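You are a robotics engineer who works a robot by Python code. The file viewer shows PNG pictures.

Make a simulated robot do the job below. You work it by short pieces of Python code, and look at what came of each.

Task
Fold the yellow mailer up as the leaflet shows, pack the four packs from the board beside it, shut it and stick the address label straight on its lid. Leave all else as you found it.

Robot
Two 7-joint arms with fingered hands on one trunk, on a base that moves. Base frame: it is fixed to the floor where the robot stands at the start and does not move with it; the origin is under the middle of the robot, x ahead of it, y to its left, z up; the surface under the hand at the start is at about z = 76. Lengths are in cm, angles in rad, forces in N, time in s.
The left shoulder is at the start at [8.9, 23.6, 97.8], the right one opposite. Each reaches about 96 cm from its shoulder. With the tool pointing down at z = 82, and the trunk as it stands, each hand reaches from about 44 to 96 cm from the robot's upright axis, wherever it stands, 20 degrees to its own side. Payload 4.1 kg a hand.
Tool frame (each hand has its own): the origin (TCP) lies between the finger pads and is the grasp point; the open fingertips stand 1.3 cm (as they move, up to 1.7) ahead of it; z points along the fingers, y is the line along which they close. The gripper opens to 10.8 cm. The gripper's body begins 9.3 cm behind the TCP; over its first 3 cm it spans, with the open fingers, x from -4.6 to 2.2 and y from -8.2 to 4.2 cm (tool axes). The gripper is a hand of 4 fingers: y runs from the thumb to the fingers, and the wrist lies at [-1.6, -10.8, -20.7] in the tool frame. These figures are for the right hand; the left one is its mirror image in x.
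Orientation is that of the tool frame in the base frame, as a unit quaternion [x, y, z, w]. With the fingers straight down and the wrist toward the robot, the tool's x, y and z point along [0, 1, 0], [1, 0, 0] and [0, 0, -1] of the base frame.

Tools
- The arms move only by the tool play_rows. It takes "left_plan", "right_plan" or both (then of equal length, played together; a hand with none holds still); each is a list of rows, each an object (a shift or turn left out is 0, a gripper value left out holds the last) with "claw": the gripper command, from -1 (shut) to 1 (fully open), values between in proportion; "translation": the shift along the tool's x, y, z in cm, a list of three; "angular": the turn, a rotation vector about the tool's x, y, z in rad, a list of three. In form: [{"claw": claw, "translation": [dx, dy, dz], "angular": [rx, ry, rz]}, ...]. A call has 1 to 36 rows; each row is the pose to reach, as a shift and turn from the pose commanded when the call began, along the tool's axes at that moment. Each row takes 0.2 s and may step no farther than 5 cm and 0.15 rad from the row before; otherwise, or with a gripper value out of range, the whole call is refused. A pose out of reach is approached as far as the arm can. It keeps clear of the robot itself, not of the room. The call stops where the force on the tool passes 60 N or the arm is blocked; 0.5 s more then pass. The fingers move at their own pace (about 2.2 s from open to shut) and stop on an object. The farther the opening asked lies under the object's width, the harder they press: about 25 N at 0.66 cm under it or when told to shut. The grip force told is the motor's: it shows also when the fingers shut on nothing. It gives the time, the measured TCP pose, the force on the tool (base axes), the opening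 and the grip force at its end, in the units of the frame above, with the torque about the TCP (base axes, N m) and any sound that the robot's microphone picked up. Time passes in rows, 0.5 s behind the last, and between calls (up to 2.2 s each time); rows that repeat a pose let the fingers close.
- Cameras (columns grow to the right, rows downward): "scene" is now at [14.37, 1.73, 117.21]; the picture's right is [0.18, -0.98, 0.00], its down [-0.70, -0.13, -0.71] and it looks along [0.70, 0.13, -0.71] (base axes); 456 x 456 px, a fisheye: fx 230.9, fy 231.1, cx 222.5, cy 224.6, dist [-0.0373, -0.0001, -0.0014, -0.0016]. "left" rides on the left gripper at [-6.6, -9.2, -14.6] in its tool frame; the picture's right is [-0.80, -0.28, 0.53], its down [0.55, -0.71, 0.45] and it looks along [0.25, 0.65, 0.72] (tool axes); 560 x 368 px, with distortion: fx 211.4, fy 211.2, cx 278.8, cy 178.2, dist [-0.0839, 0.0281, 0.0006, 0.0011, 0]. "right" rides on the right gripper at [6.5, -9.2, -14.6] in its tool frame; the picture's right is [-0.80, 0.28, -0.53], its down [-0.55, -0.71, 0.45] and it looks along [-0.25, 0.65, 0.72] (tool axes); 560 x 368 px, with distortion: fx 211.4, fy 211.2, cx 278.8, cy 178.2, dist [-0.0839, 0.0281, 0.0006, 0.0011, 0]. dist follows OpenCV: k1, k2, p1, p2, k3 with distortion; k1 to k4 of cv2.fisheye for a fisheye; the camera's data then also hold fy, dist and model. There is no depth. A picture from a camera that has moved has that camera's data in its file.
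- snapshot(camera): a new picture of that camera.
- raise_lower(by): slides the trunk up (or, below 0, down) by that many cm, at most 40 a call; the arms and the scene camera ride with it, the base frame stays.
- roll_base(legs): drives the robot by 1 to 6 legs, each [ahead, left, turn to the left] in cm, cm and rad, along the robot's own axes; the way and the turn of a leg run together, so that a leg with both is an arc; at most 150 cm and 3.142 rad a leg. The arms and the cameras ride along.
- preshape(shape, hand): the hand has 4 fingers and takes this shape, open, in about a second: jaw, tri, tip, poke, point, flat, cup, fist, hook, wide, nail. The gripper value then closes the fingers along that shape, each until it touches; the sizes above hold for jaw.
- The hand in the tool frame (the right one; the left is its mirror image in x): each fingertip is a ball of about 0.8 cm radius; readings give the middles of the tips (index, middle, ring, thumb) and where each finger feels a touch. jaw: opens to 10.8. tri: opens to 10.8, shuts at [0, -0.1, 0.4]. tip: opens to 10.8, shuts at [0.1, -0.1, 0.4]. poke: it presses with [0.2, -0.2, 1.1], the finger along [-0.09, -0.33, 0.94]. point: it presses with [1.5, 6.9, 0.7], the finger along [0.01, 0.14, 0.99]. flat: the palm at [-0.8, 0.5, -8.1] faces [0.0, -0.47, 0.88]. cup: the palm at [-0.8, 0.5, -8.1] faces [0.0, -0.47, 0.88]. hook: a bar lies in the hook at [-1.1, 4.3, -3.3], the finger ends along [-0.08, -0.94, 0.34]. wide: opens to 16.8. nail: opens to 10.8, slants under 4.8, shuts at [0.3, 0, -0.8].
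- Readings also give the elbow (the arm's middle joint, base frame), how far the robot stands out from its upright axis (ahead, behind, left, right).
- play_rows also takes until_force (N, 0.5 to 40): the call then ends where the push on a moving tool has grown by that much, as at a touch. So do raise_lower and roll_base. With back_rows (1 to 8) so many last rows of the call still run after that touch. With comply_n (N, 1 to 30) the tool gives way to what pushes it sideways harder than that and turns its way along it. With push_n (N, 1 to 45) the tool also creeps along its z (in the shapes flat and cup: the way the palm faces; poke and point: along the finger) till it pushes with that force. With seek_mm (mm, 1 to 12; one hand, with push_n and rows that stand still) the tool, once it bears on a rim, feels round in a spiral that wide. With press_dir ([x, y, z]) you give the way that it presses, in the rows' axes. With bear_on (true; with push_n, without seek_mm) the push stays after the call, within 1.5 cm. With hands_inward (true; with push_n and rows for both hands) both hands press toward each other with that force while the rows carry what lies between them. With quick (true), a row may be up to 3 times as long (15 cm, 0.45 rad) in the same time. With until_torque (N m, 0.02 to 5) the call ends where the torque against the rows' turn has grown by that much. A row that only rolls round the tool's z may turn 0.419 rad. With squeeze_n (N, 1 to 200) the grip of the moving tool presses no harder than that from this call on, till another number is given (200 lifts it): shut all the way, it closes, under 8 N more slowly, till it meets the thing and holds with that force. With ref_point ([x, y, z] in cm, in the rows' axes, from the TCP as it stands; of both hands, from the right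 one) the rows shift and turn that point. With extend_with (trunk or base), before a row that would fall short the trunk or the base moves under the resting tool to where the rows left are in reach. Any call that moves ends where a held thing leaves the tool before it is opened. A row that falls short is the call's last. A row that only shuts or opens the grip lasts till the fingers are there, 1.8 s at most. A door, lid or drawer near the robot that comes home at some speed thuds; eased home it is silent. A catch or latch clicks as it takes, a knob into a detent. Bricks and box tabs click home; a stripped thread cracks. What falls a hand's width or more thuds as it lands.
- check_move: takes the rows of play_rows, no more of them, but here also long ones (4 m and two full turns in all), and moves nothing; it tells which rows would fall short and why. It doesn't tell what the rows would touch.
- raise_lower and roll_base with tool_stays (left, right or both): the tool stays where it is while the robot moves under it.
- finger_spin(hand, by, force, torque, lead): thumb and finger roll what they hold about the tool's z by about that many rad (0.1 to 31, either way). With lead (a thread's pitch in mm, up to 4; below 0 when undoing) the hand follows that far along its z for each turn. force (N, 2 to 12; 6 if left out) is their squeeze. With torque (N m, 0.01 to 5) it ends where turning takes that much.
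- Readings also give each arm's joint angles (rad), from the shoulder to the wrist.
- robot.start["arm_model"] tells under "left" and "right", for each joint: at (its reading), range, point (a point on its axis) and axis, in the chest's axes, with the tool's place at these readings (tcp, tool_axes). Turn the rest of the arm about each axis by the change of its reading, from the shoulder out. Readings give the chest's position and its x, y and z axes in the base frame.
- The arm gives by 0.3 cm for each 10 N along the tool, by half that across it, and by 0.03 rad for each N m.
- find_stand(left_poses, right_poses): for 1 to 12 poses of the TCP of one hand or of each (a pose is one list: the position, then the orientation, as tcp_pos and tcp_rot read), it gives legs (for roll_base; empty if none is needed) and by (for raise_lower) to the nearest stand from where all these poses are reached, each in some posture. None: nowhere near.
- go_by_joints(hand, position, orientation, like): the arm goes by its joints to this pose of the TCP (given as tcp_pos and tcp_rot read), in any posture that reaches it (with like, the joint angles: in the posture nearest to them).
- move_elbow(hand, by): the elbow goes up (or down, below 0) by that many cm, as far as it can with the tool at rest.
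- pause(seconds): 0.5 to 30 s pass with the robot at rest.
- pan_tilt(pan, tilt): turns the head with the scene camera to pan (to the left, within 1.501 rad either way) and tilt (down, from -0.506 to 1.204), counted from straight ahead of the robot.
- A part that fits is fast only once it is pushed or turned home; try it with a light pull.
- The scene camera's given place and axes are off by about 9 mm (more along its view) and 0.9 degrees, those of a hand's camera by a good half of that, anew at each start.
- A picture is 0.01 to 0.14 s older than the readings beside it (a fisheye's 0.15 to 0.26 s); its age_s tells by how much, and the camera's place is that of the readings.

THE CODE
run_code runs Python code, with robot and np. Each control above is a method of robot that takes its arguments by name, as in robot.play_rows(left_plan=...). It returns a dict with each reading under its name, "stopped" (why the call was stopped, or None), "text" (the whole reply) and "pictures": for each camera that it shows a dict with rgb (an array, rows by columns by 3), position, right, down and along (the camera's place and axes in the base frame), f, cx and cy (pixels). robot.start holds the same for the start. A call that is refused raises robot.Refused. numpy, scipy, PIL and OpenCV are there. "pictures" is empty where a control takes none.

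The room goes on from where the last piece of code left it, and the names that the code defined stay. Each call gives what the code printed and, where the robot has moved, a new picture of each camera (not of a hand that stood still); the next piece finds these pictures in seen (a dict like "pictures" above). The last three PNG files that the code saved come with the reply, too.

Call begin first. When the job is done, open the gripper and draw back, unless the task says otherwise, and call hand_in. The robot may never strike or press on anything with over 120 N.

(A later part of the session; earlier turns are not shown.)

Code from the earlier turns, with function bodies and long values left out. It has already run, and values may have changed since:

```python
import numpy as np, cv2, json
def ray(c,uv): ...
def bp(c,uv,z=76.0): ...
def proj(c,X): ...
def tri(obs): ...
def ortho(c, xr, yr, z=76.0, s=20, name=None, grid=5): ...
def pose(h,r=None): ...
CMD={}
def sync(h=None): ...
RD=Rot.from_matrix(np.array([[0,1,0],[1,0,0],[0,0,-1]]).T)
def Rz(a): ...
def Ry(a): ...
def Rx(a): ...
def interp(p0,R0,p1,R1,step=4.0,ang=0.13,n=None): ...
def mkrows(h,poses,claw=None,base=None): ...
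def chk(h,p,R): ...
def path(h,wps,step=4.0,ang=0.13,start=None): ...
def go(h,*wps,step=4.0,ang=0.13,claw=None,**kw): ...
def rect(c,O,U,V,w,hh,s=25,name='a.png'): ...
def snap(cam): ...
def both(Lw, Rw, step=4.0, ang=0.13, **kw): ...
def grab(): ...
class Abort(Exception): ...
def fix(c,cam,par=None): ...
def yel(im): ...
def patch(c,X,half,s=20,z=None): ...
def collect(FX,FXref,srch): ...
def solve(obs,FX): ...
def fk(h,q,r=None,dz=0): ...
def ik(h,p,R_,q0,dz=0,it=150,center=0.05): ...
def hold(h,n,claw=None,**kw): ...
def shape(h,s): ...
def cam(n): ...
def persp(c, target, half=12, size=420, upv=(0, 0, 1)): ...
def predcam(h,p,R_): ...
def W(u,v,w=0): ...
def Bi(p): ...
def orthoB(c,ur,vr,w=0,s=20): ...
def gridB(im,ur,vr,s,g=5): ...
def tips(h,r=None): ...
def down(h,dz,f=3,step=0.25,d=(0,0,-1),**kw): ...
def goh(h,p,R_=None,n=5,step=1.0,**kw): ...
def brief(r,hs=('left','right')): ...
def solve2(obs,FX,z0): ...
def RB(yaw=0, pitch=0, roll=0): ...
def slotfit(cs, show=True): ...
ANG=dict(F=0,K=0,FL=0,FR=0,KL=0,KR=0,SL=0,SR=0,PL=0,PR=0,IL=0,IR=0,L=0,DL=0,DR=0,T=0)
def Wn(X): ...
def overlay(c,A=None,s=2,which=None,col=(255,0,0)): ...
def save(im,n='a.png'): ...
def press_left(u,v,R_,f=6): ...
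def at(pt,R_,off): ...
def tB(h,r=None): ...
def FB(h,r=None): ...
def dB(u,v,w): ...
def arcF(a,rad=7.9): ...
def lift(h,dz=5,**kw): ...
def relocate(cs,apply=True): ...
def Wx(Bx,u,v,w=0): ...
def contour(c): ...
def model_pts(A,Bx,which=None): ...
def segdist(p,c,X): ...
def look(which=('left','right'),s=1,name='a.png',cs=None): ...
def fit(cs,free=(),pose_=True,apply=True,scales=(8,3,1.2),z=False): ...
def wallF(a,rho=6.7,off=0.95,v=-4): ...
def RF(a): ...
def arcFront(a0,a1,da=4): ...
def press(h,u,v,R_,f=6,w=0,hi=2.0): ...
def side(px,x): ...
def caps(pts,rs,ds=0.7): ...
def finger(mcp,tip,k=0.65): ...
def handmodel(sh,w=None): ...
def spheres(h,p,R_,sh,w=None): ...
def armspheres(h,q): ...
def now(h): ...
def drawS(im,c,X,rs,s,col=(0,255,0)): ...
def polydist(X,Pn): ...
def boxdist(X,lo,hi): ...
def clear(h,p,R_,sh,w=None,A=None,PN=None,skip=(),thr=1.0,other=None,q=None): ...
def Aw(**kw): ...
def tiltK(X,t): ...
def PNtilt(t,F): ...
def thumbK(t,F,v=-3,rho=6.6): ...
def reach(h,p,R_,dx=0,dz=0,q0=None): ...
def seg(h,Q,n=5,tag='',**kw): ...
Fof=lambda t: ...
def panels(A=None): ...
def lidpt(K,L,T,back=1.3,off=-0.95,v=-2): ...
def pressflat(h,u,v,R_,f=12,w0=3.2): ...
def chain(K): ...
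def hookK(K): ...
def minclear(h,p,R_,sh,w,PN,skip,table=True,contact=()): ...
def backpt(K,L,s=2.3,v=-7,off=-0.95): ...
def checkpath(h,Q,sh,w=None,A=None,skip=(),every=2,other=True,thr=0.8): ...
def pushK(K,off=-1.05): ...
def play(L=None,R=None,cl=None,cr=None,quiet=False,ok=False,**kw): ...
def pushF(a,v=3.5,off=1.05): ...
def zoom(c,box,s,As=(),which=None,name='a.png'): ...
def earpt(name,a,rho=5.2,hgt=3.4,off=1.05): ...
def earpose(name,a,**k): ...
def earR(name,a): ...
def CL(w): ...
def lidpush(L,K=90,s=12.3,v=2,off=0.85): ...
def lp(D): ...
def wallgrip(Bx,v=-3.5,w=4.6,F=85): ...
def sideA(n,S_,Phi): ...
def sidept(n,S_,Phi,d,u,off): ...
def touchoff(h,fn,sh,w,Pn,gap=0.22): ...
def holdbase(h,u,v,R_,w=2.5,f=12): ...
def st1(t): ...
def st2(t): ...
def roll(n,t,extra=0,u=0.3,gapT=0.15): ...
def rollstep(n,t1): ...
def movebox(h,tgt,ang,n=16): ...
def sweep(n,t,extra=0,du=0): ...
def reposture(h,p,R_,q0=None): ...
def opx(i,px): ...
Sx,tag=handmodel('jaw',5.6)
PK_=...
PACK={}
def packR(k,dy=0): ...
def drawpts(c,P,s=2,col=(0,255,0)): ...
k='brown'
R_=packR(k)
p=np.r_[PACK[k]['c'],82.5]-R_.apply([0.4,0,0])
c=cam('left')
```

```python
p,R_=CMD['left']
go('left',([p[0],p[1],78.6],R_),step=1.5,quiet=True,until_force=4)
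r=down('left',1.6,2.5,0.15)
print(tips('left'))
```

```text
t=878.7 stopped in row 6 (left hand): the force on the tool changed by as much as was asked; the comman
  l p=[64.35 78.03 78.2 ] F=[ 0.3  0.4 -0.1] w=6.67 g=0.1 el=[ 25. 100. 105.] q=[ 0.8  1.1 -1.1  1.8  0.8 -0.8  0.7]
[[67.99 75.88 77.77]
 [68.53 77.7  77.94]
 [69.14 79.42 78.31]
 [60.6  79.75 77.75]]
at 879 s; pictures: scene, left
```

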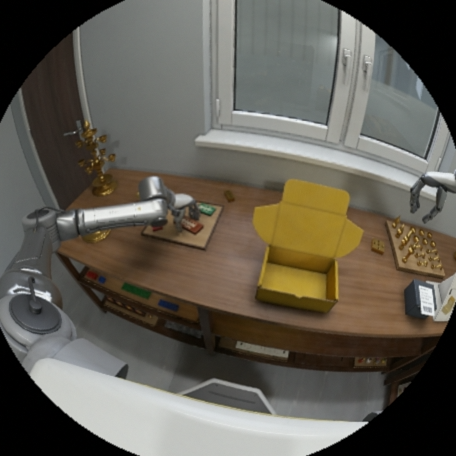

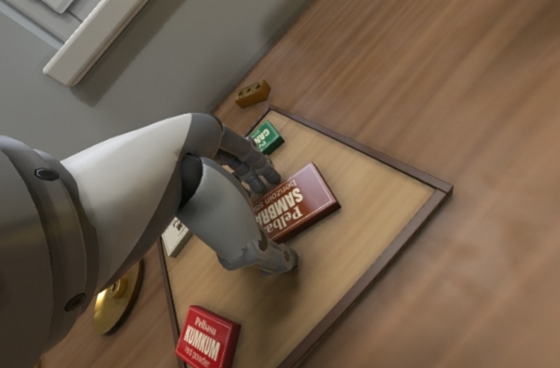

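```python
r=down('left',1.0,3.5,0.1)
r=hold('left',4)
print(tips('left'))
```

```text
t=879.9 stopped in row 3 (left hand): the force on the tool changed by as much as was asked; the comman
  l p=[64.4  77.89 78.03] F=[-0.2  0.8  0. ] w=6.77 g=0.0 el=[ 25. 101. 105.] q=[ 0.8  1.1 -1.1  1.8  0.8 -0.8  0.7]
    touch(B) T[11.1 42.4  0.5]
t=880.8 
  l p=[64.42 77.89 78.04] F=[-0.29  0.26  0.02] w=6.78 g=0.0 el=[ 25. 101. 105.] q=[ 0.8  1.1 -1.1  1.8  0.8 -0.8  0.7]
    touch(B) T[11.1 42.4  0.4]
[[68.06 75.74 77.62]
 [68.6  77.56 77.8 ]
 [69.21 79.28 78.17]
 [60.67 79.61 77.58]]
at 881 s; pictures: scene
```

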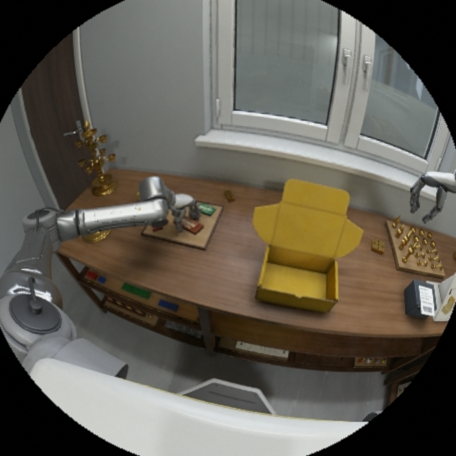

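```python
p,R_=CMD['left']
R2=Rz(PACK['brown']['yaw'])*RD
go('left',([64.38,78.1,78.02],R2),step=0.3,quiet=True)
r=hold('left',6,claw=CL(3.0),squeeze_n=12)
print(tips('left'))
p,R_=CMD['left']
r=go('left',(p+[0,0,2.5],),step=0.6,ok=True)
r=hold('left',3,ok=True)
```

```text
t=883.5 
  l p=[64.35 78.05 78.28] F=[0.04 0.01 0.09] w=4.34 g=12.1 el=[ 25. 100. 105.] q=[ 0.8  1.1 -1.1  1.8  0.8 -0.8  0.7]
    touch(B) I[17.1 39.3  1.7] M[17.8 41.1  1.7] R[18.3 42.7  2. ] T[12.9 42.1  1.8]
[[66.81 76.24 77.87]
 [67.31 78.18 77.83]
 [67.87 79.79 78.28]
 [61.4  79.34 77.98]]
t=885.0 
  l p=[64.52 78.02 80.55] F=[-0.3  1.1 -0.1] w=4.34 g=12.1 el=[ 25. 100. 106.] q=[ 0.8  1.2 -1.   1.8  0.9 -0.8  0.7]
    touch(B) I[17.4 39.3  4. ] M[18.  41.1  4.1] R[18.4 42.8  4.4] T[13.  42.   4.1]
t=886.1 
  l p=[64.53 77.97 80.52] F=[-0.03  0.   -0.78] w=4.34 g=12.0 el=[ 25. 100. 107.] q=[ 0.8  1.2 -1.   1.8  0.9 -0.8  0.7]
    touch(B) I[17.3 39.2  3.8] M[18.  41.1  4. ] R[18.3 42.7  4.3] T[13.  42.   4.1]
at 886 s; pictures: scene, left
```

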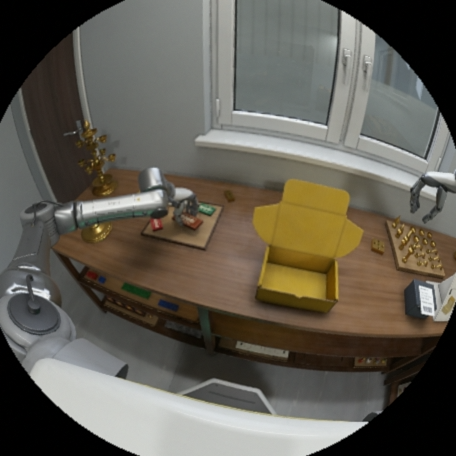

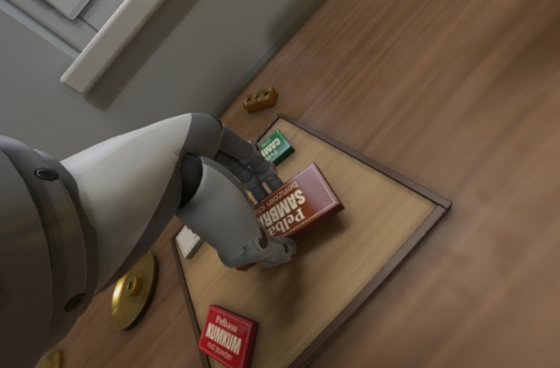

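```python
def boxpose(u,v,w,yaw=-90,xo=0.4):
    R_=RB(yaw);return (W(u,v,w)-R_.apply([xo,0,0]),R_)
def carry(u,v,w=11.5,do=True,wd=4.5):
    p,R_=CMD['left']
    Q=path('left',[([p[0],p[1],86],R_),(W(0.5,24,13),RB(-80)),boxpose(u,v,w+0.5)],step=3.0,ang=0.1)
    bad=checkpath('left',Q,'jaw',wd)
    return Q,bad
Q,bad=carry(1.0,3.7)
```

```text
row 0 [64. 78. 83.] {'board': '1.6 tip'} 
checked 20 rows; q [ 1.2  0.7 -1.2  2.   1.4 -1.  -0.1] elbow [ 40.  84. 109.]
at 886 s; pictures: none, as the robot has not moved
```

```python
r=play(L=Q)
look(('left','scene'),s=2)
print(clear('left',*boxpose(1.0,3.7,1.7),'jaw',5.3,thr=2))
```

```text
t=890.6 
  l p=[50.19 40.71 88.23] F=[ 0.1  0.6 -0.3] w=4.32 g=12.3 el=[ 40.  84. 108.] q=[ 1.2  0.7 -1.2  2.   1.4 -1.  -0.1]
    touch(B) I[-0.1  1.4 11.7] M[ 1.7  1.5 11.7] R[ 3.6  1.5 12. ] T[ 1.1  6.4 11.8]
{'base': '0.5 tip', 'FL': '1.7 thumb', 'KL': '1.6 thumb', 'SL': '1.7 thumb', 'IL': '1.1 thumb', 'table': '0.7 tip'}
at 891 s; pictures: scene, left
```

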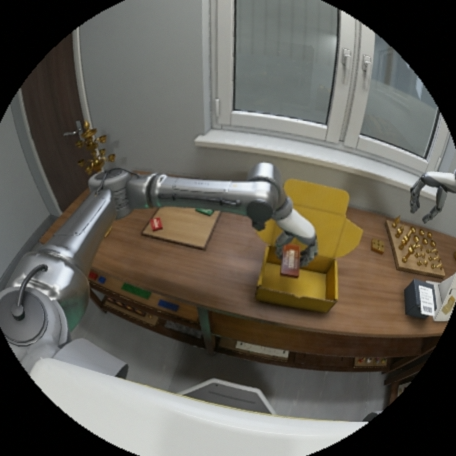

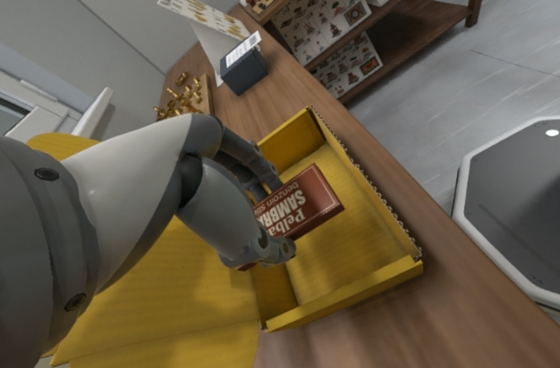

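```python
r=go('left',boxpose(0.8,3.6,10),boxpose(0.8,3.6,2.8),step=0.5,until_force=4)
if not r['stopped']:
    r=down('left',1.6,2.5,0.15)
print(Bi(pose('left')[0]))
```

```text
t=895.1 
  l p=[50.22 40.48 78.97] F=[-0.4  0.6 -0.1] w=4.27 g=12.0 el=[ 38.  83. 103.] q=[ 1.1  0.6 -1.3  1.9  1.3 -0.9 -0.1]
    touch(B) I[-0.1  1.2  2.5] M[1.8 1.2 2.4] R[3.5 1.3 2.7] T[1.2 6.2 2.5]
t=898.0 stopped in row 11 (left hand): the force on the tool changed by as much as was asked; the comma
  l p=[49.95 40.44 77.69] F=[-0.9  0.3  0.6] w=4.27 g=11.8 el=[ 38.  83. 101.] q=[ 1.1  0.6 -1.3  1.9  1.2 -0.9 -0.1]
    touch(B) I[-0.4  1.1  1.1] M[1.5 1.1 1.1] R[3.3 1.3 1.5] T[0.9 6.1 1.3]
[0.55 3.43 1.54]
at 898 s; pictures: scene, left
```

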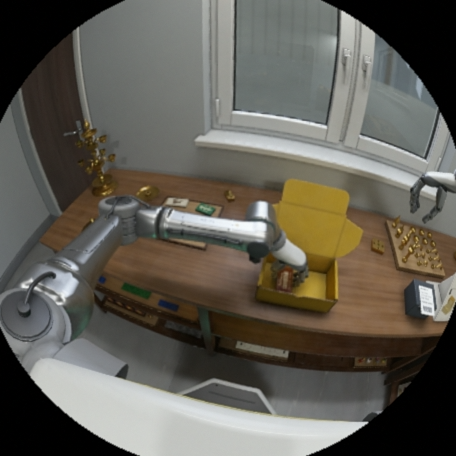

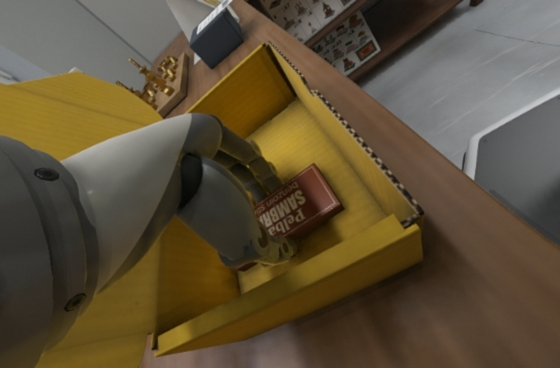

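```python
hold('left',4,claw=CL(5.6),ok=True)
p,R_=CMD['left']
r=go('left',(p+[0,0,2.5],),step=0.6,quiet=True)
r=go('left',(p+[0,0,11],),step=2)
c=cam('left');save(zoom(c,(140,30,480,368),3,As=[ANG],which=['base','F','K','IL','IR'],name=None),'a.png')
```

```text
t=899.8 
  l p=[49.94 40.44 77.67] F=[-0.14 -0.11  0.1 ] w=5.58 g=0.1 el=[ 38.  83. 101.] q=[ 1.1  0.6 -1.3  1.9  1.2 -0.9 -0.1]
t=902.6 
  l p=[50.02 40.67 88.58] F=[-1.2 -1.1  1.1] w=5.58 g=0.0 el=[ 40.  84. 108.] q=[ 1.2  0.7 -1.2  2.   1.4 -1.  -0.1]
at 903 s; pictures: scene, left, a.png
```

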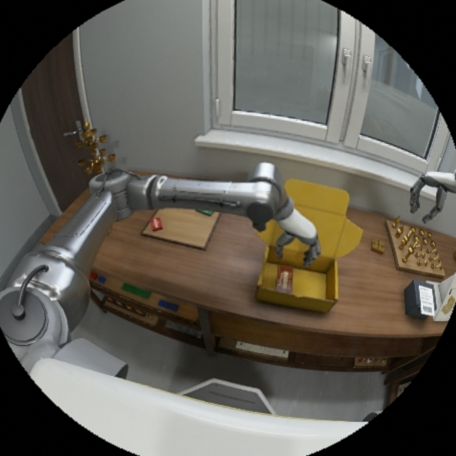

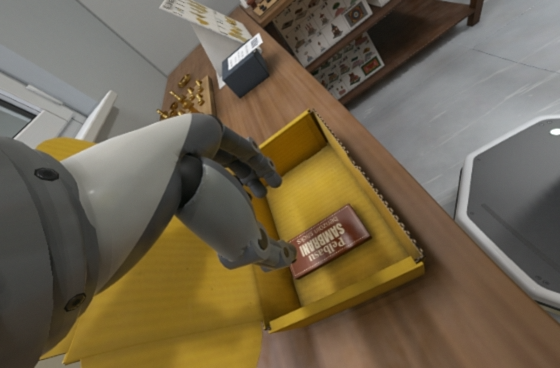

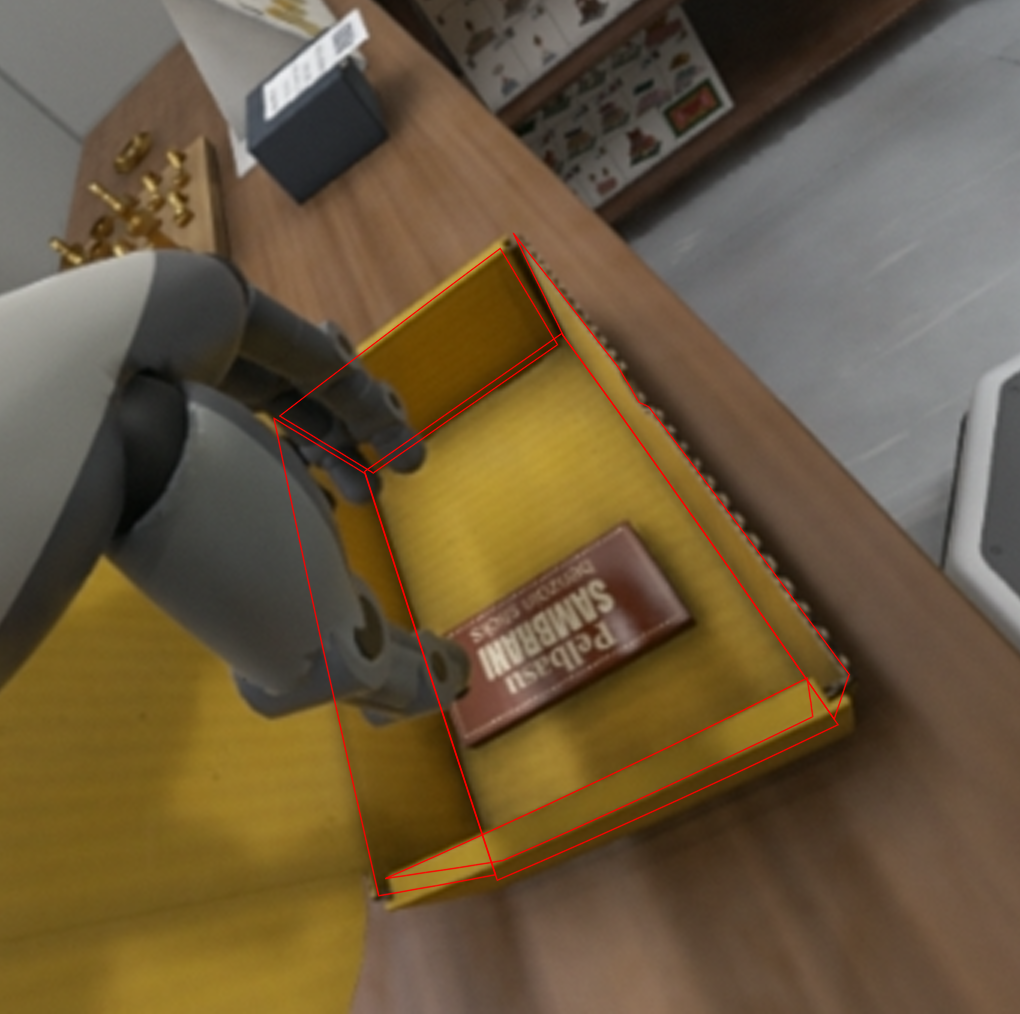

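```python
def topack(k,op,xo=0.2,yo=0.0,z=81.5):
    R_=Rz(PACK[k]['yaw'])*RD;p=np.r_[PACK[k]['c'],z]-R_.apply([xo,-yo,0])
    Q=path('left',[(W(0.5,24,13),RB(-80)),([p[0],p[1],86],R_)],step=3.0,ang=0.1)+path('left',[(p,R_)],step=1.5,start=(np.array([p[0],p[1],86]),R_))
    checkpath('left',Q[:-3],'jaw',op)
    play(L=Q,cl=CL(op),quiet=True);hold('left',2)
    c=cam('left')
    save(drawpts(c,[(*x,77.8) for kk in [k] for x in PK_[kk]],s=3)[250:900,400:1200],'a.png')
topack('green',5.4,yo=-0.15)
print(tips('left'))
```

```text
checked 19 rows; q [ 1.   1.  -1.1  1.5  1.  -0.9  0.7] elbow [ 33.  94. 108.]
t=907.9 
  l p=[74.46 74.64 81.35] F=[ 0.1   0.3  -0.36] w=5.36 g=0.0 el=[ 33.  93. 105.] q=[ 1.   0.9 -1.1  1.5  0.9 -0.9  0.7]
[[77.6  73.06 80.95]
 [78.04 74.96 80.95]
 [78.42 76.59 81.33]
 [71.06 75.58 80.97]]
at 908 s; pictures: scene, left, a.png
```

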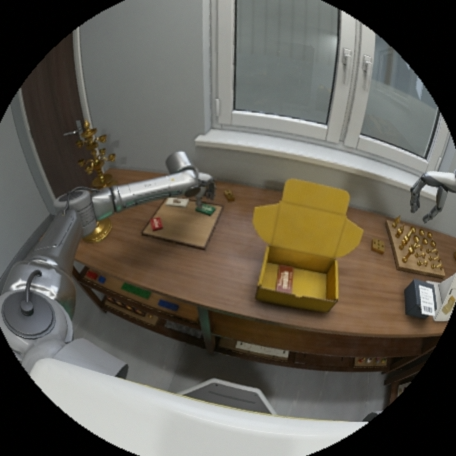

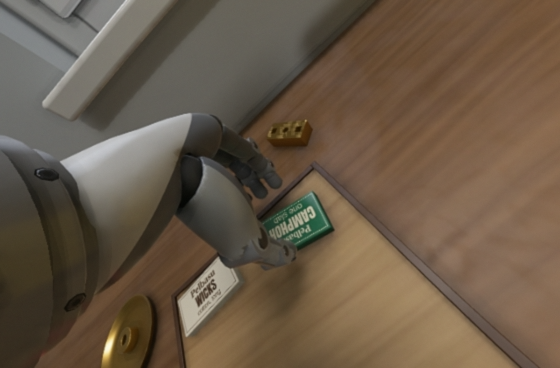

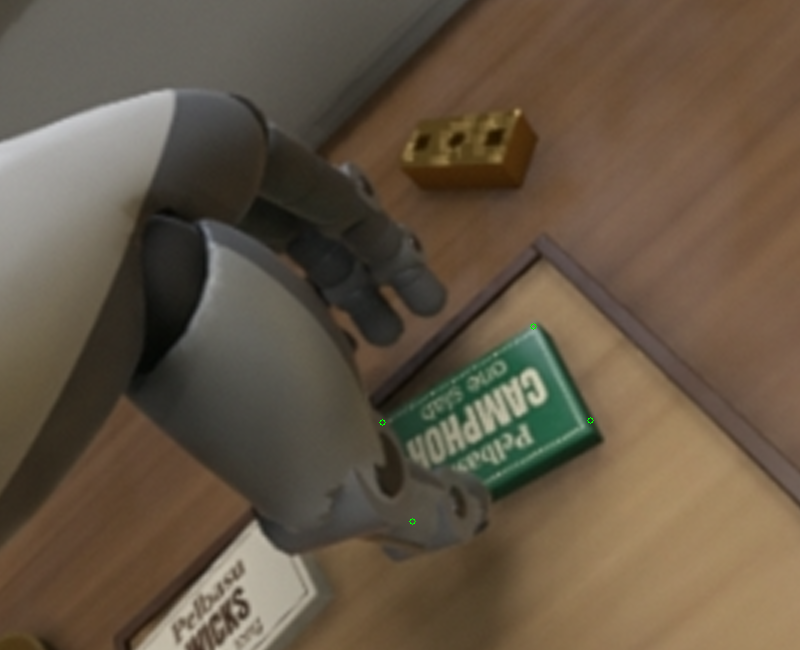

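```python
def pick(k,zt=77.9):
    p,R_=CMD['left']
    r=go('left',([p[0],p[1],78.7],R_),step=0.5,quiet=True,until_force=4)
    if not r['stopped']:
        r=go('left',([p[0],p[1],zt],R_),step=0.12,until_force=3.2)
    else: brief(r,['left'])
    return r
def grab(k,f=12):
    r=hold('left',6,claw=CL(PACK[k]['W']-1.8),squeeze_n=f)
    p,R_=CMD['left']
    r=go('left',(p+[0,0,3],),step=0.6,ok=True)
    return r
r=pick('green')
```

```text
t=911.2 stopped in row 6 (left hand): the force on the tool changed by as much as was asked; the comman
  l p=[74.37 74.62 78.05] F=[0.3 0.2 0.8] w=5.34 g=0.1 el=[ 33.  93. 104.] q=[ 0.9  0.9 -1.1  1.4  0.9 -0.8  0.7]
    touch(B) M[28.8 38.1  0.6]
at 911 s; pictures: scene, left
```

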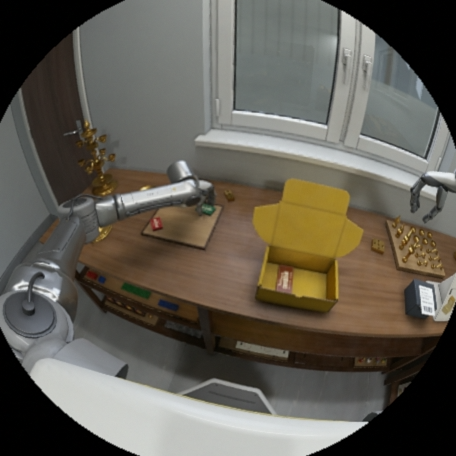

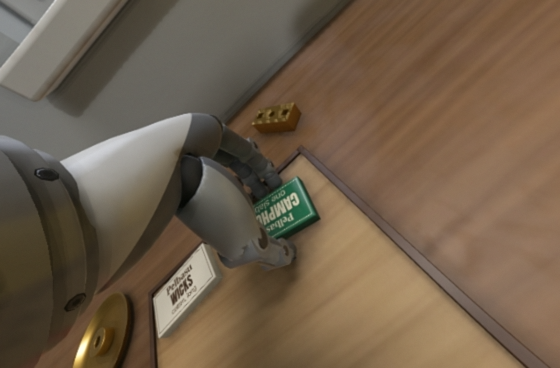

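```python
r=grab('green')
```

```text
t=913.5 
  l p=[74.24 74.59 78.14] F=[0.17 0.25 0.75] w=3.98 g=11.8 el=[ 33.  93. 103.] q=[ 0.9  0.9 -1.1  1.4  0.9 -0.8  0.7]
    touch(B) I[27.1 36.   1.6] M[27.6 37.8  1.4] R[27.8 39.5  1.9] T[23.  38.   1.7]
t=915.0 
  l p=[74.4  74.59 81.17] F=[ 0.   0.7 -0.3] w=3.97 g=12.0 el=[ 32.  93. 105.] q=[ 1.   0.9 -1.1  1.5  0.9 -0.9  0.7]
    touch(B) I[27.3 36.   4.6] M[27.6 37.8  4.7] R[28.1 39.5  4.9] T[23.1 38.   4.7]
at 915 s; pictures: scene, left
```

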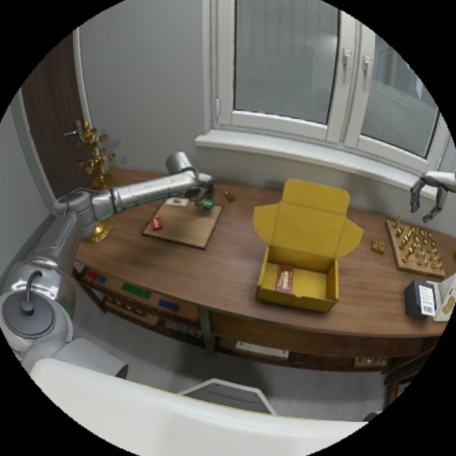

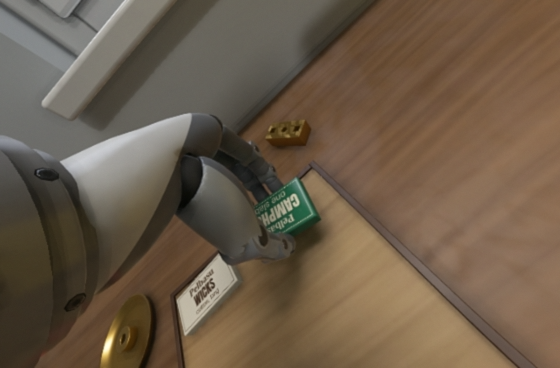

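```python
Q,bad=carry(1.5,-3.3)
print(clear('left',*boxpose(1.5,-3.3,1.6,xo=0.2),'jaw',4.8,thr=2))
r=play(L=Q,quiet=True)
r=go('left',boxpose(1.5,-3.3,10,xo=0.2),boxpose(1.5,-3.3,2.6,xo=0.2),step=0.5,until_force=4)
if not r['stopped']:
    r=down('left',1.6,2.8,0.15)
print(Bi(pose('left')[0]))
```

```text
row 0 [74. 75. 84.] {'board': '1.8 tip'} 
checked 24 rows; q [ 1.3  0.5 -1.2  1.9  1.4 -1.  -0. ] elbow [ 42.  77. 107.]
{'base': '0.4 tip', 'K': '1.8 fing', 'L': '1.8 fing', 'FR': '1.6 fing', 'KR': '1.1 fing', 'SR': '1.3 fing', 'IR': '0.7 fing', 'table': '0.6 tip'}
t=925.7 
  l p=[50.7  33.86 78.89] F=[ 0.  -0.2 -1.3] w=3.79 g=11.8 el=[ 40.  77. 102.] q=[ 1.1  0.5 -1.3  1.8  1.2 -0.9 -0.1]
    touch(B) I[ 0.3 -5.4  2.3] M[ 2.2 -5.3  2.3] R[ 4.  -5.4  2.7] T[ 1.4 -0.9  2.5]
t=928.4 stopped in row 11 (left hand): the force on the tool changed by as much as was asked; the comma
  l p=[50.66 33.81 77.72] F=[-0.1  0.3  0.8] w=3.79 g=12.1 el=[ 39.  77. 102.] q=[ 1.1  0.5 -1.3  1.8  1.2 -0.9 -0.1]
    touch(B) I[ 0.3 -5.4  1. ] M[ 2.1 -5.3  1.1] R[ 3.9 -5.3  1.5] T[ 1.4 -0.9  1.2]
[ 1.2  -3.21  1.57]
at 928 s; pictures: scene, left
```

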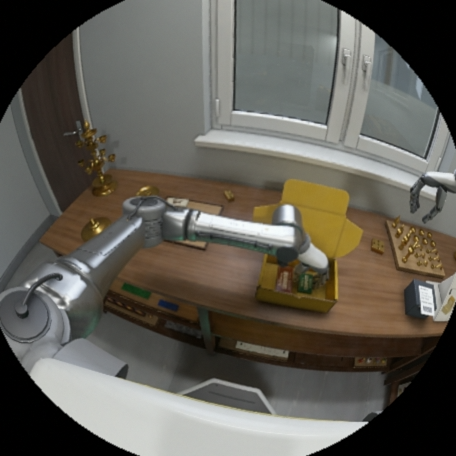

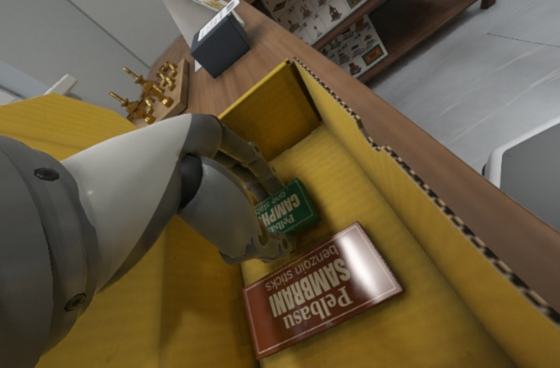

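```python
def release(op):
    hold('left',4,claw=CL(op),ok=True)
    p,R_=CMD['left']
    r=go('left',(p+[0,0,2.5],),step=0.6,quiet=True)
    r=go('left',([p[0],p[1],88.5],),step=2,quiet=True)
    c=cam('left');save(zoom(c,(140,30,480,368),3,As=[ANG],which=['base','F','K','IL','IR'],name=None),'b.png')
release(4.75)
topack('white',6.2,yo=-0.3,xo=0.4)
print(tips('left'))
```

```text
t=929.9 
  l p=[50.67 33.81 77.72] F=[0.17 0.07 0.18] w=4.80 g=0.1 el=[ 40.  77. 102.] q=[ 1.1  0.5 -1.3  1.8  1.2 -0.9 -0.1]
checked 26 rows; q [ 1.   1.  -1.   1.4  0.9 -1.   0.8] elbow [ 31.  96. 108.]
t=940.4 
  l p=[75.01 87.56 81.65] F=[-0.2  -0.11  0.  ] w=5.99 g=0.0 el=[ 31.  96. 106.] q=[ 0.9  1.  -1.   1.4  0.9 -0.9  0.8]
[[79.01 87.11 81.08]
 [78.82 88.93 81.19]
 [78.55 90.7  81.55]
 [71.21 87.49 81.4 ]]
at 940 s; pictures: scene, left, b.png, a.png
```

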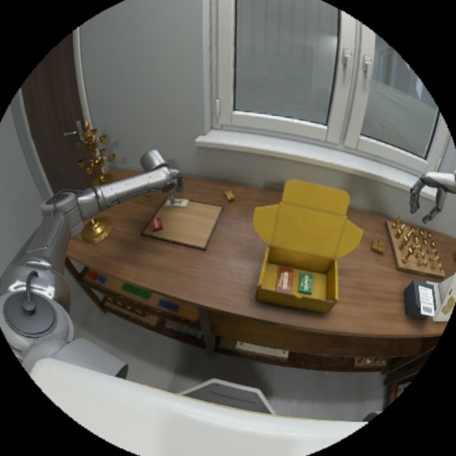

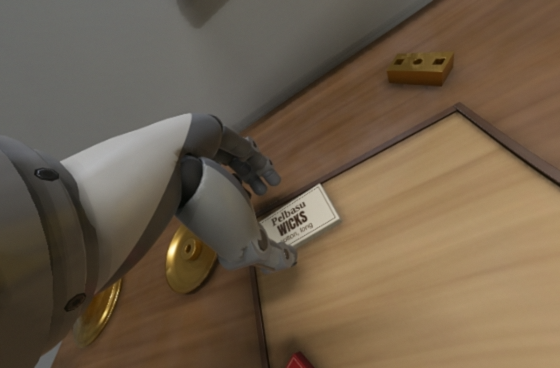

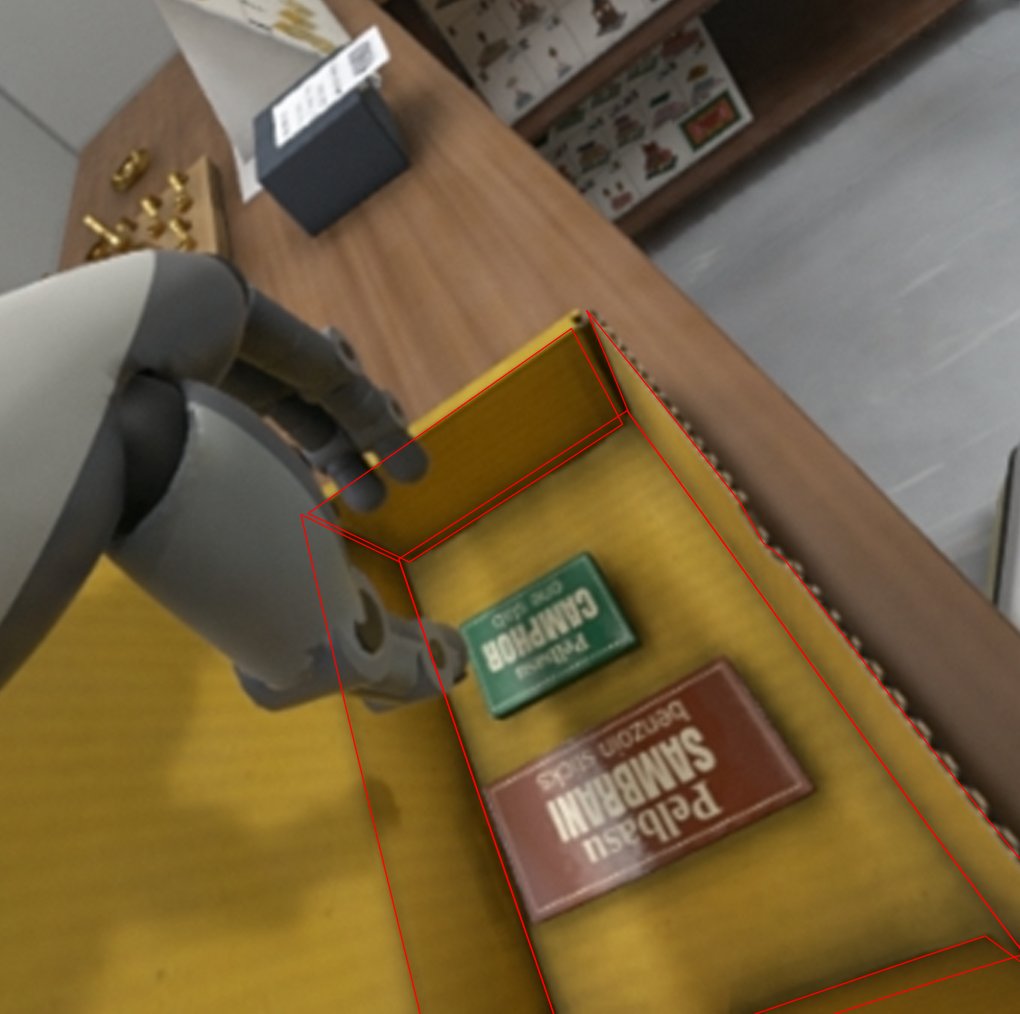

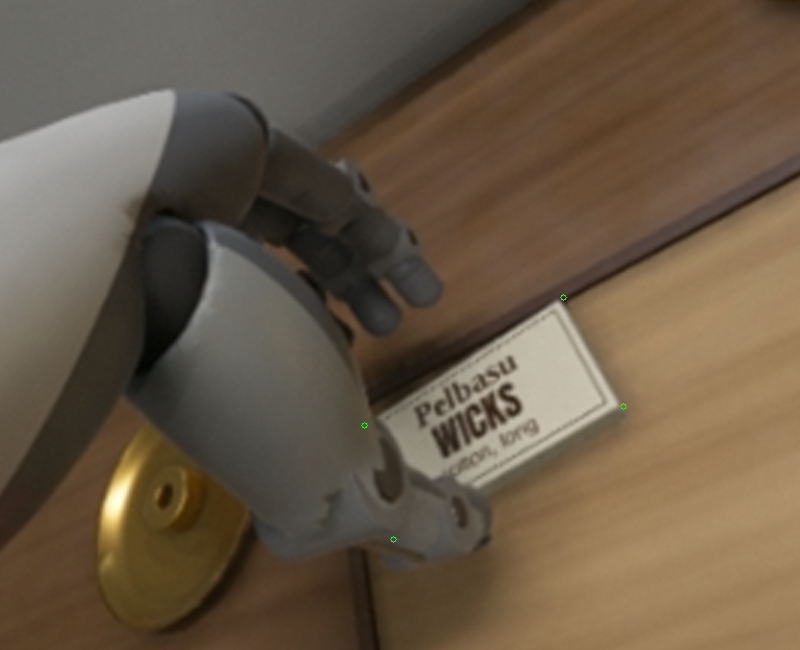

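```python
r=pick('white')
print(tips('left'))
```

```text
t=943.6 stopped in row 5 (left hand): the force on the tool changed by as much as was asked; the comman
  l p=[74.85 87.22 78.46] F=[-0.3 -0.3  1.3] w=6.11 g=0.1 el=[ 31.  95. 104.] q=[ 0.9  1.  -1.1  1.3  0.8 -0.9  0.8]
    touch(B) M[29.5 51.8  1.1]
[[78.86 86.77 77.9 ]
 [78.64 88.71 78.07]
 [78.39 90.36 78.37]
 [70.92 87.16 78.19]]
at 944 s; pictures: scene, left
```

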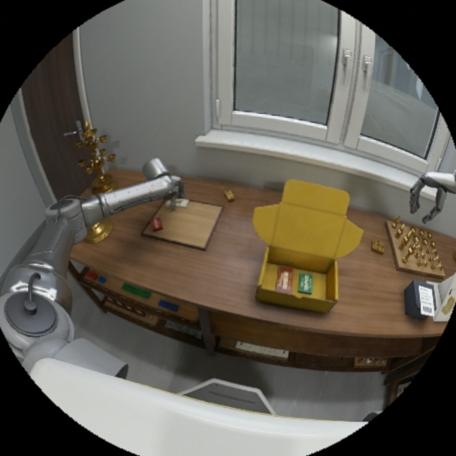

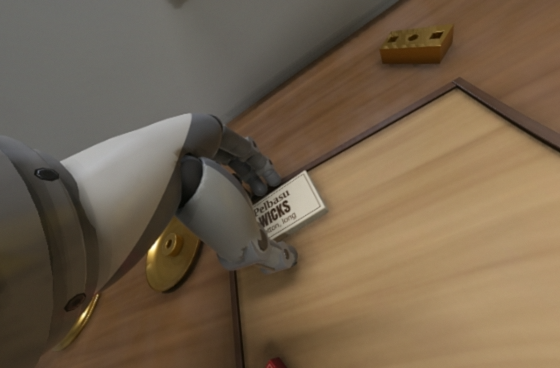

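```python
p,R_=CMD['left']
d=R_.apply([0,-1,0]);d[2]=0
r=go('left',(p+[0,0,0.05]+d*0.6,),(p+[0,0,-0.05]+d*1.2,),(p+[0,0,-0.15]+d*2.3,),step=0.25,until_force=6)
p,R_=CMD['left']
r=go('left',(p-d*0.5,),step=0.25,quiet=True)
r=down('left',0.6,3.2,0.1)
print(tips('left'))
```

```text
t=946.1 
  l p=[72.72 87.   78.41] F=[-0.1 -0.2  0.5] w=6.21 g=0.1 el=[ 29.  97. 105.] q=[ 0.8  1.  -1.   1.4  0.8 -0.9  0.9]
t=948.7 stopped in row 6 (left hand): the force on the tool changed by as much as was asked; the comman
  l p=[73.13 87.13 78.11] F=[-0.1 -0.2 -0.5] w=6.23 g=0.1 el=[ 29.  96. 104.] q=[ 0.9  1.  -1.   1.4  0.8 -0.9  0.9]
    touch(B) I[28.4 49.   0.7]
[[77.13 86.64 77.75]
 [76.87 88.57 77.72]
 [76.67 90.27 78.02]
 [69.2  87.07 77.84]]
at 949 s; pictures: scene, left
```

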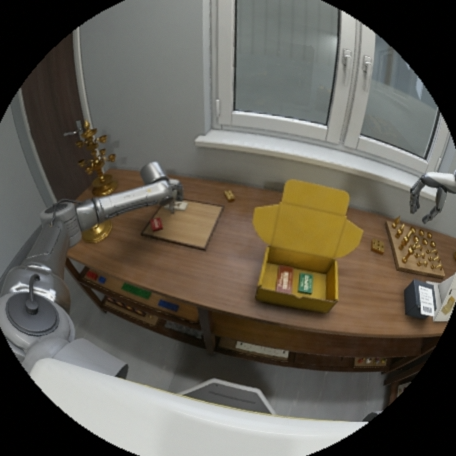

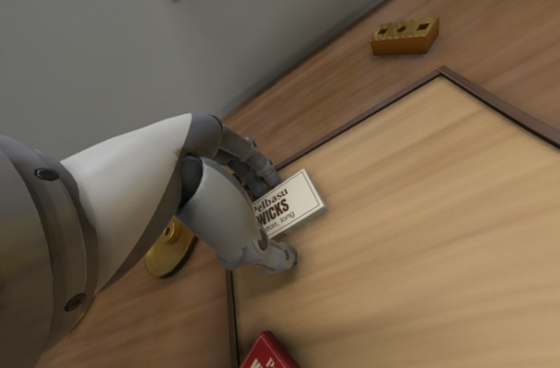

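```python
r=grab('white')
c=cam('left');save(zoom(c,(180,100,400,320),4,name=None),'a.png')
```

```text
t=951.0 
  l p=[73.13 87.14 78.12] F=[0.26 0.07 0.6 ] w=3.98 g=12.3 el=[ 29.  96. 104.] q=[ 0.9  1.  -1.   1.4  0.8 -0.9  0.9]
    touch(B) I[26.5 49.3  1.5] M[26.2 51.1  1.6] R[26.  52.8  1.8] T[21.9 49.8  1.6]
t=952.5 
  l p=[73.27 87.37 81.16] F=[ 0.3  0.5 -0.5] w=3.98 g=12.0 el=[ 29.  97. 106.] q=[ 0.9  1.  -1.   1.4  0.8 -0.9  0.9]
    touch(B) I[26.6 49.5  4.6] M[26.4 51.3  4.6] R[26.2 53.1  4.7] T[22.1 50.1  4.7]
at 952 s; pictures: scene, left, a.png
```

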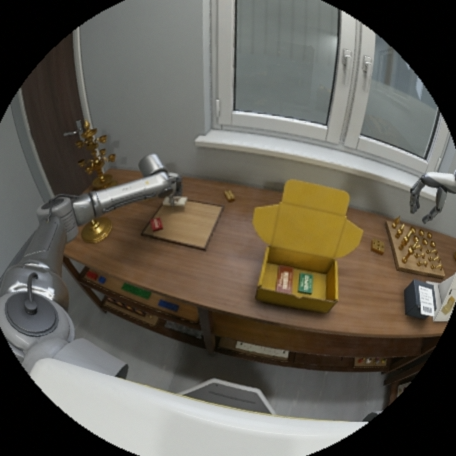

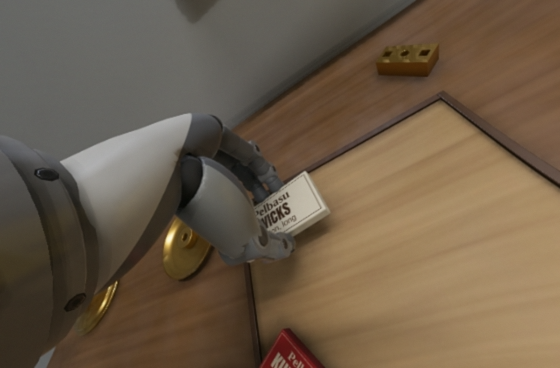

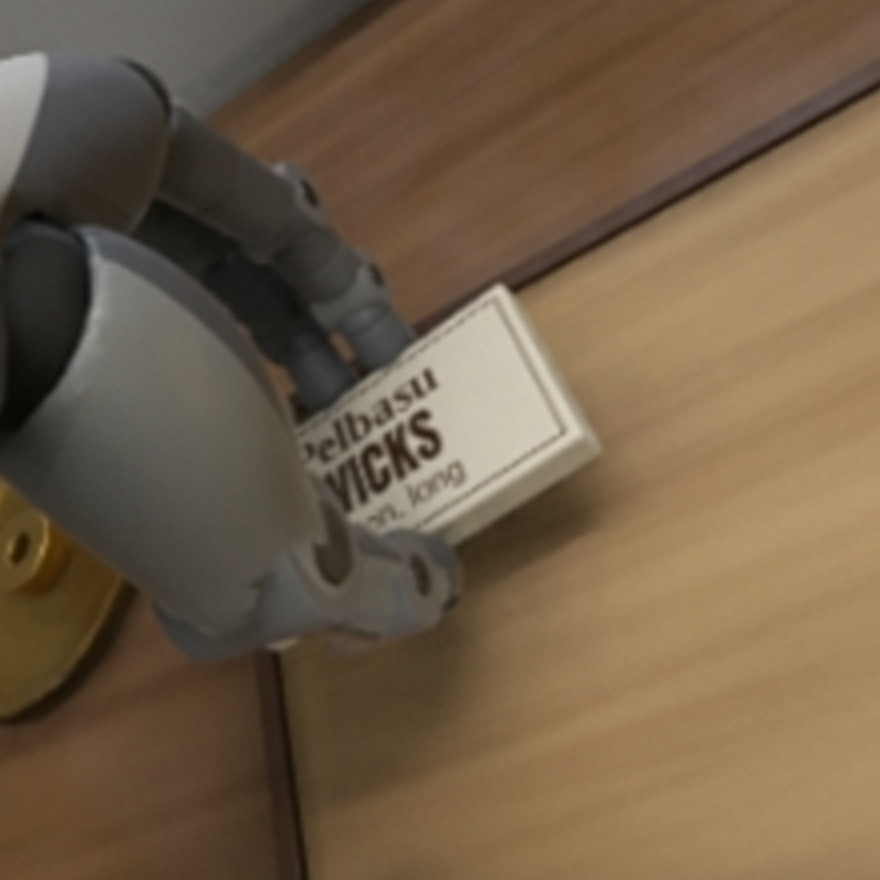

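```python
Q,bad=carry(0.9,3.6)
r=play(L=Q,quiet=True)
r=go('left',boxpose(0.9,3.6,10,xo=0.55),boxpose(0.9,3.6,4.2,xo=0.55),step=0.5,until_force=4)
if not r['stopped']:
    r=down('left',1.8,2.8,0.15)
print(Bi(pose('left')[0]))
```

```text
row 0 [73. 87. 84.] {'board': '1.9 tip'} 
checked 25 rows; q [ 1.2  0.7 -1.2  2.   1.4 -1.  -0.1] elbow [ 40.  84. 108.]
t=961.9 
  l p=[49.78 40.54 80.24] F=[ 0.4  0.  -0.7] w=3.89 g=12.0 el=[ 38.  83. 103.] q=[ 1.1  0.6 -1.2  1.9  1.3 -0.9 -0.1]
    touch(B) I[-0.5  1.3  3.5] M[1.2 1.3 3.7] R[3.1 1.3 3.7] T[0.6 5.8 3.8]
t=964.7 stopped in row 12 (left hand): the force on the tool changed by as much as was asked; the comma
  l p=[49.74 40.47 78.96] F=[0.2 0.3 0.3] w=3.97 g=12.4 el=[ 38.  83. 102.] q=[ 1.1  0.6 -1.2  1.9  1.3 -0.9 -0.1]
    touch(B) I[-0.5  1.3  2.4] M[1.3 1.3 2.4] R[3.  1.3 2.5] T[0.6 5.8 2.5]
[0.34 3.46 2.81]
at 965 s; pictures: scene, left
```

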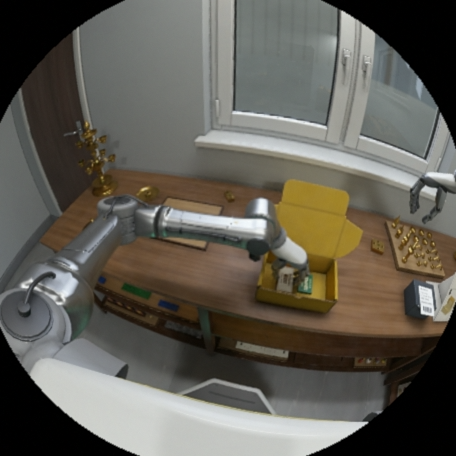

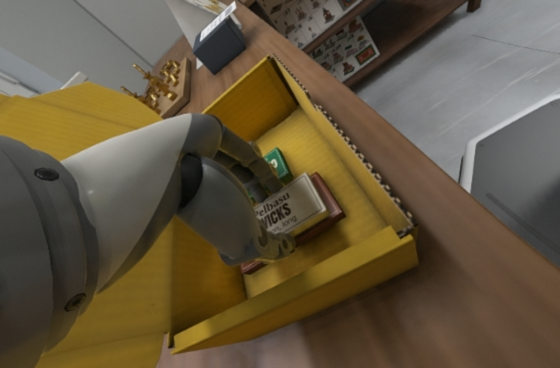

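```python
release(5.3)
topack('red',5.3,xo=0.1)
print(tips('left'))
```

```text
t=967.2 
  l p=[49.73 40.63 78.71] F=[0.05 0.05 0.29] w=5.32 g=0.0 el=[ 38.  84. 102.] q=[ 1.1  0.6 -1.2  1.9  1.3 -0.9 -0.1]
checked 18 rows; q [ 0.8  1.3 -0.9  1.6  1.9 -0.9 -0.6] elbow [ 22. 104. 113.]
t=975.7 
  l p=[60.93 89.64 81.82] F=[0.06 0.01 0.12] w=5.32 g=0.1 el=[ 22. 103. 111.] q=[ 0.8  1.3 -0.9  1.6  1.8 -0.8 -0.7]
[[62.38 86.45 81.42]
 [63.83 87.57 81.42]
 [65.32 88.68 81.83]
 [58.96 92.54 81.44]]
at 976 s; pictures: scene, left, b.png, a.png
```

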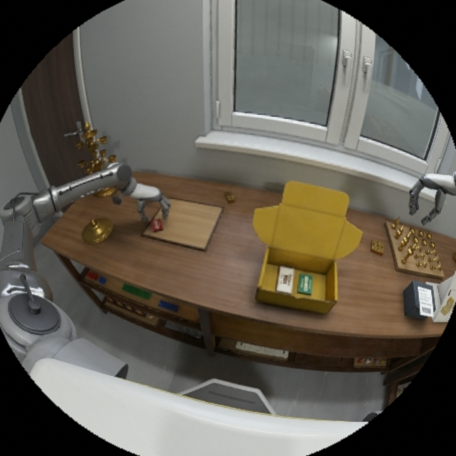

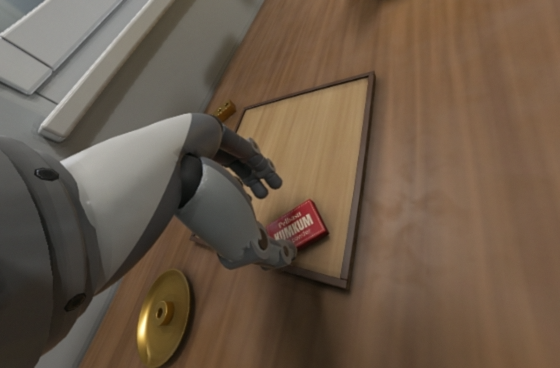

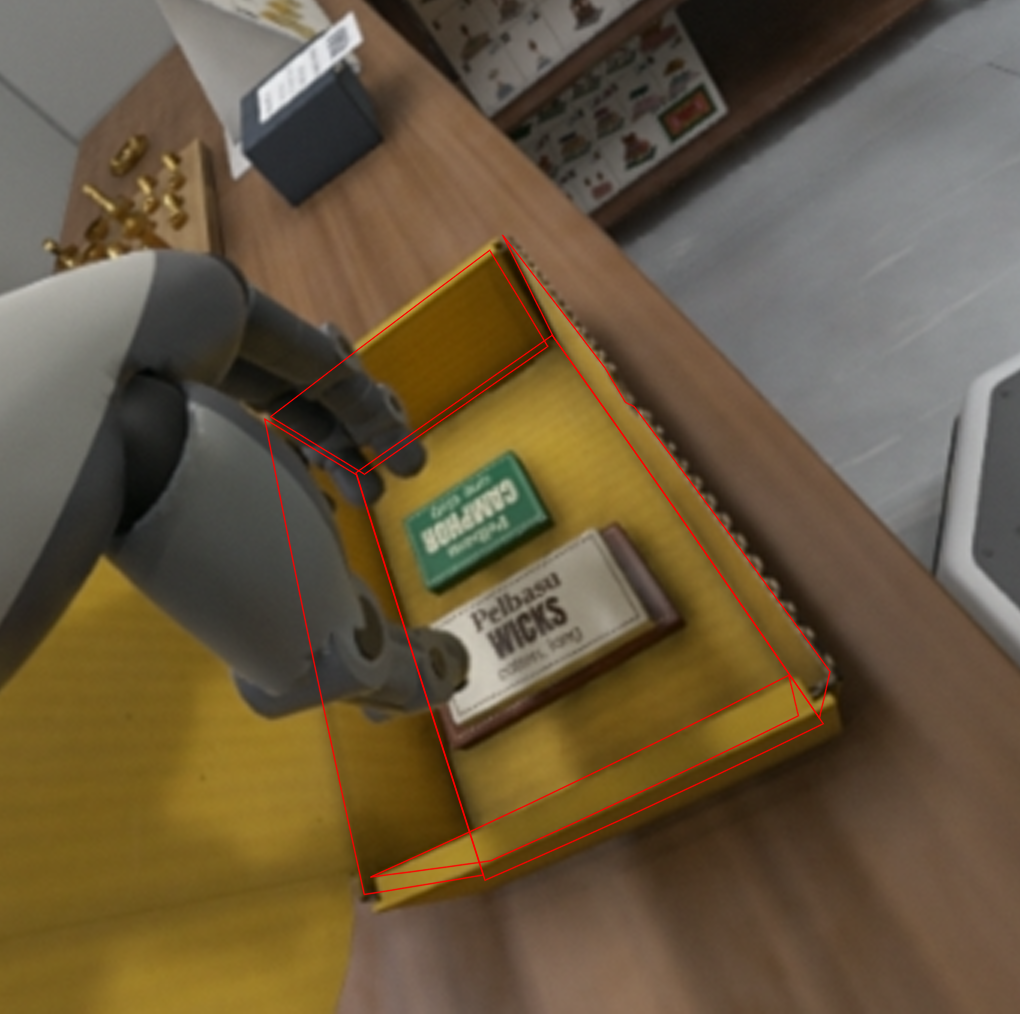

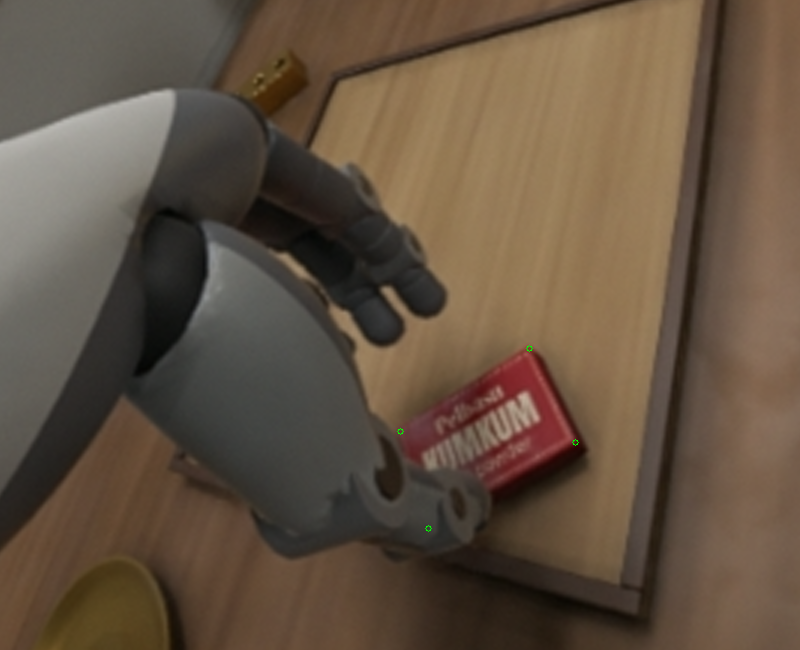

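```python
k='red';R_=Rz(PACK[k]['yaw'])*RD;p=np.r_[PACK[k]['c'],80.5]-R_.apply([0.55,0,0])
sync('left');go('left',(p,R_),step=0.5);hold('left',3)
r=pick('red')
print(tips('left'))
if r['left_tcp_pos'][2]<78.3: r=grab('red')
```

```text
t=976.6 
  l p=[60.3  89.83 80.48] F=[ 0.5  0.  -0.1] w=5.32 g=0.1 el=[ 22. 103. 111.] q=[ 0.8  1.3 -0.9  1.6  1.8 -0.8 -0.7]
t=977.3 
  l p=[60.28 89.84 80.5 ] F=[0.23 0.02 0.07] w=5.32 g=0.1 el=[ 22. 103. 111.] q=[ 0.8  1.3 -0.9  1.6  1.8 -0.8 -0.7]
t=980.3 stopped in row 6 (left hand): the force on the tool changed by as much as was asked; the comman
  l p=[60.43 89.83 78.23] F=[0.2 0.4 0.4] w=5.32 g=0.1 el=[ 22. 103. 109.] q=[ 0.7  1.3 -0.9  1.5  1.8 -0.8 -0.7]
    touch(B) I[12.7 49.1  0.7]
[[61.91 86.66 77.8 ]
 [63.35 87.79 77.8 ]
 [64.83 88.92 78.21]
 [58.42 92.71 77.88]]
t=982.6 
  l p=[60.41 89.83 78.23] F=[ 0.25 -1.01  1.64] w=3.61 g=12.0 el=[ 22. 103. 109.] q=[ 0.7  1.3 -0.9  1.5  1.8 -0.8 -0.7]
    touch(B) I[12.  50.5  1.5] M[13.4 51.7  1.6] R[14.9 52.9  1.9] T[10.3 54.5  1.8]
t=984.1 
  l p=[60.41 89.88 81.13] F=[-0.1  0.4 -0.1] w=3.58 g=12.1 el=[ 21. 104. 111.] q=[ 0.8  1.3 -0.9  1.6  1.8 -0.8 -0.6]
    touch(B) I[12.  50.8  4.5] M[13.5 51.8  4.6] R[15.  53.   4.8] T[10.4 54.5  4.7]
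at 984 s; pictures: scene, left
```

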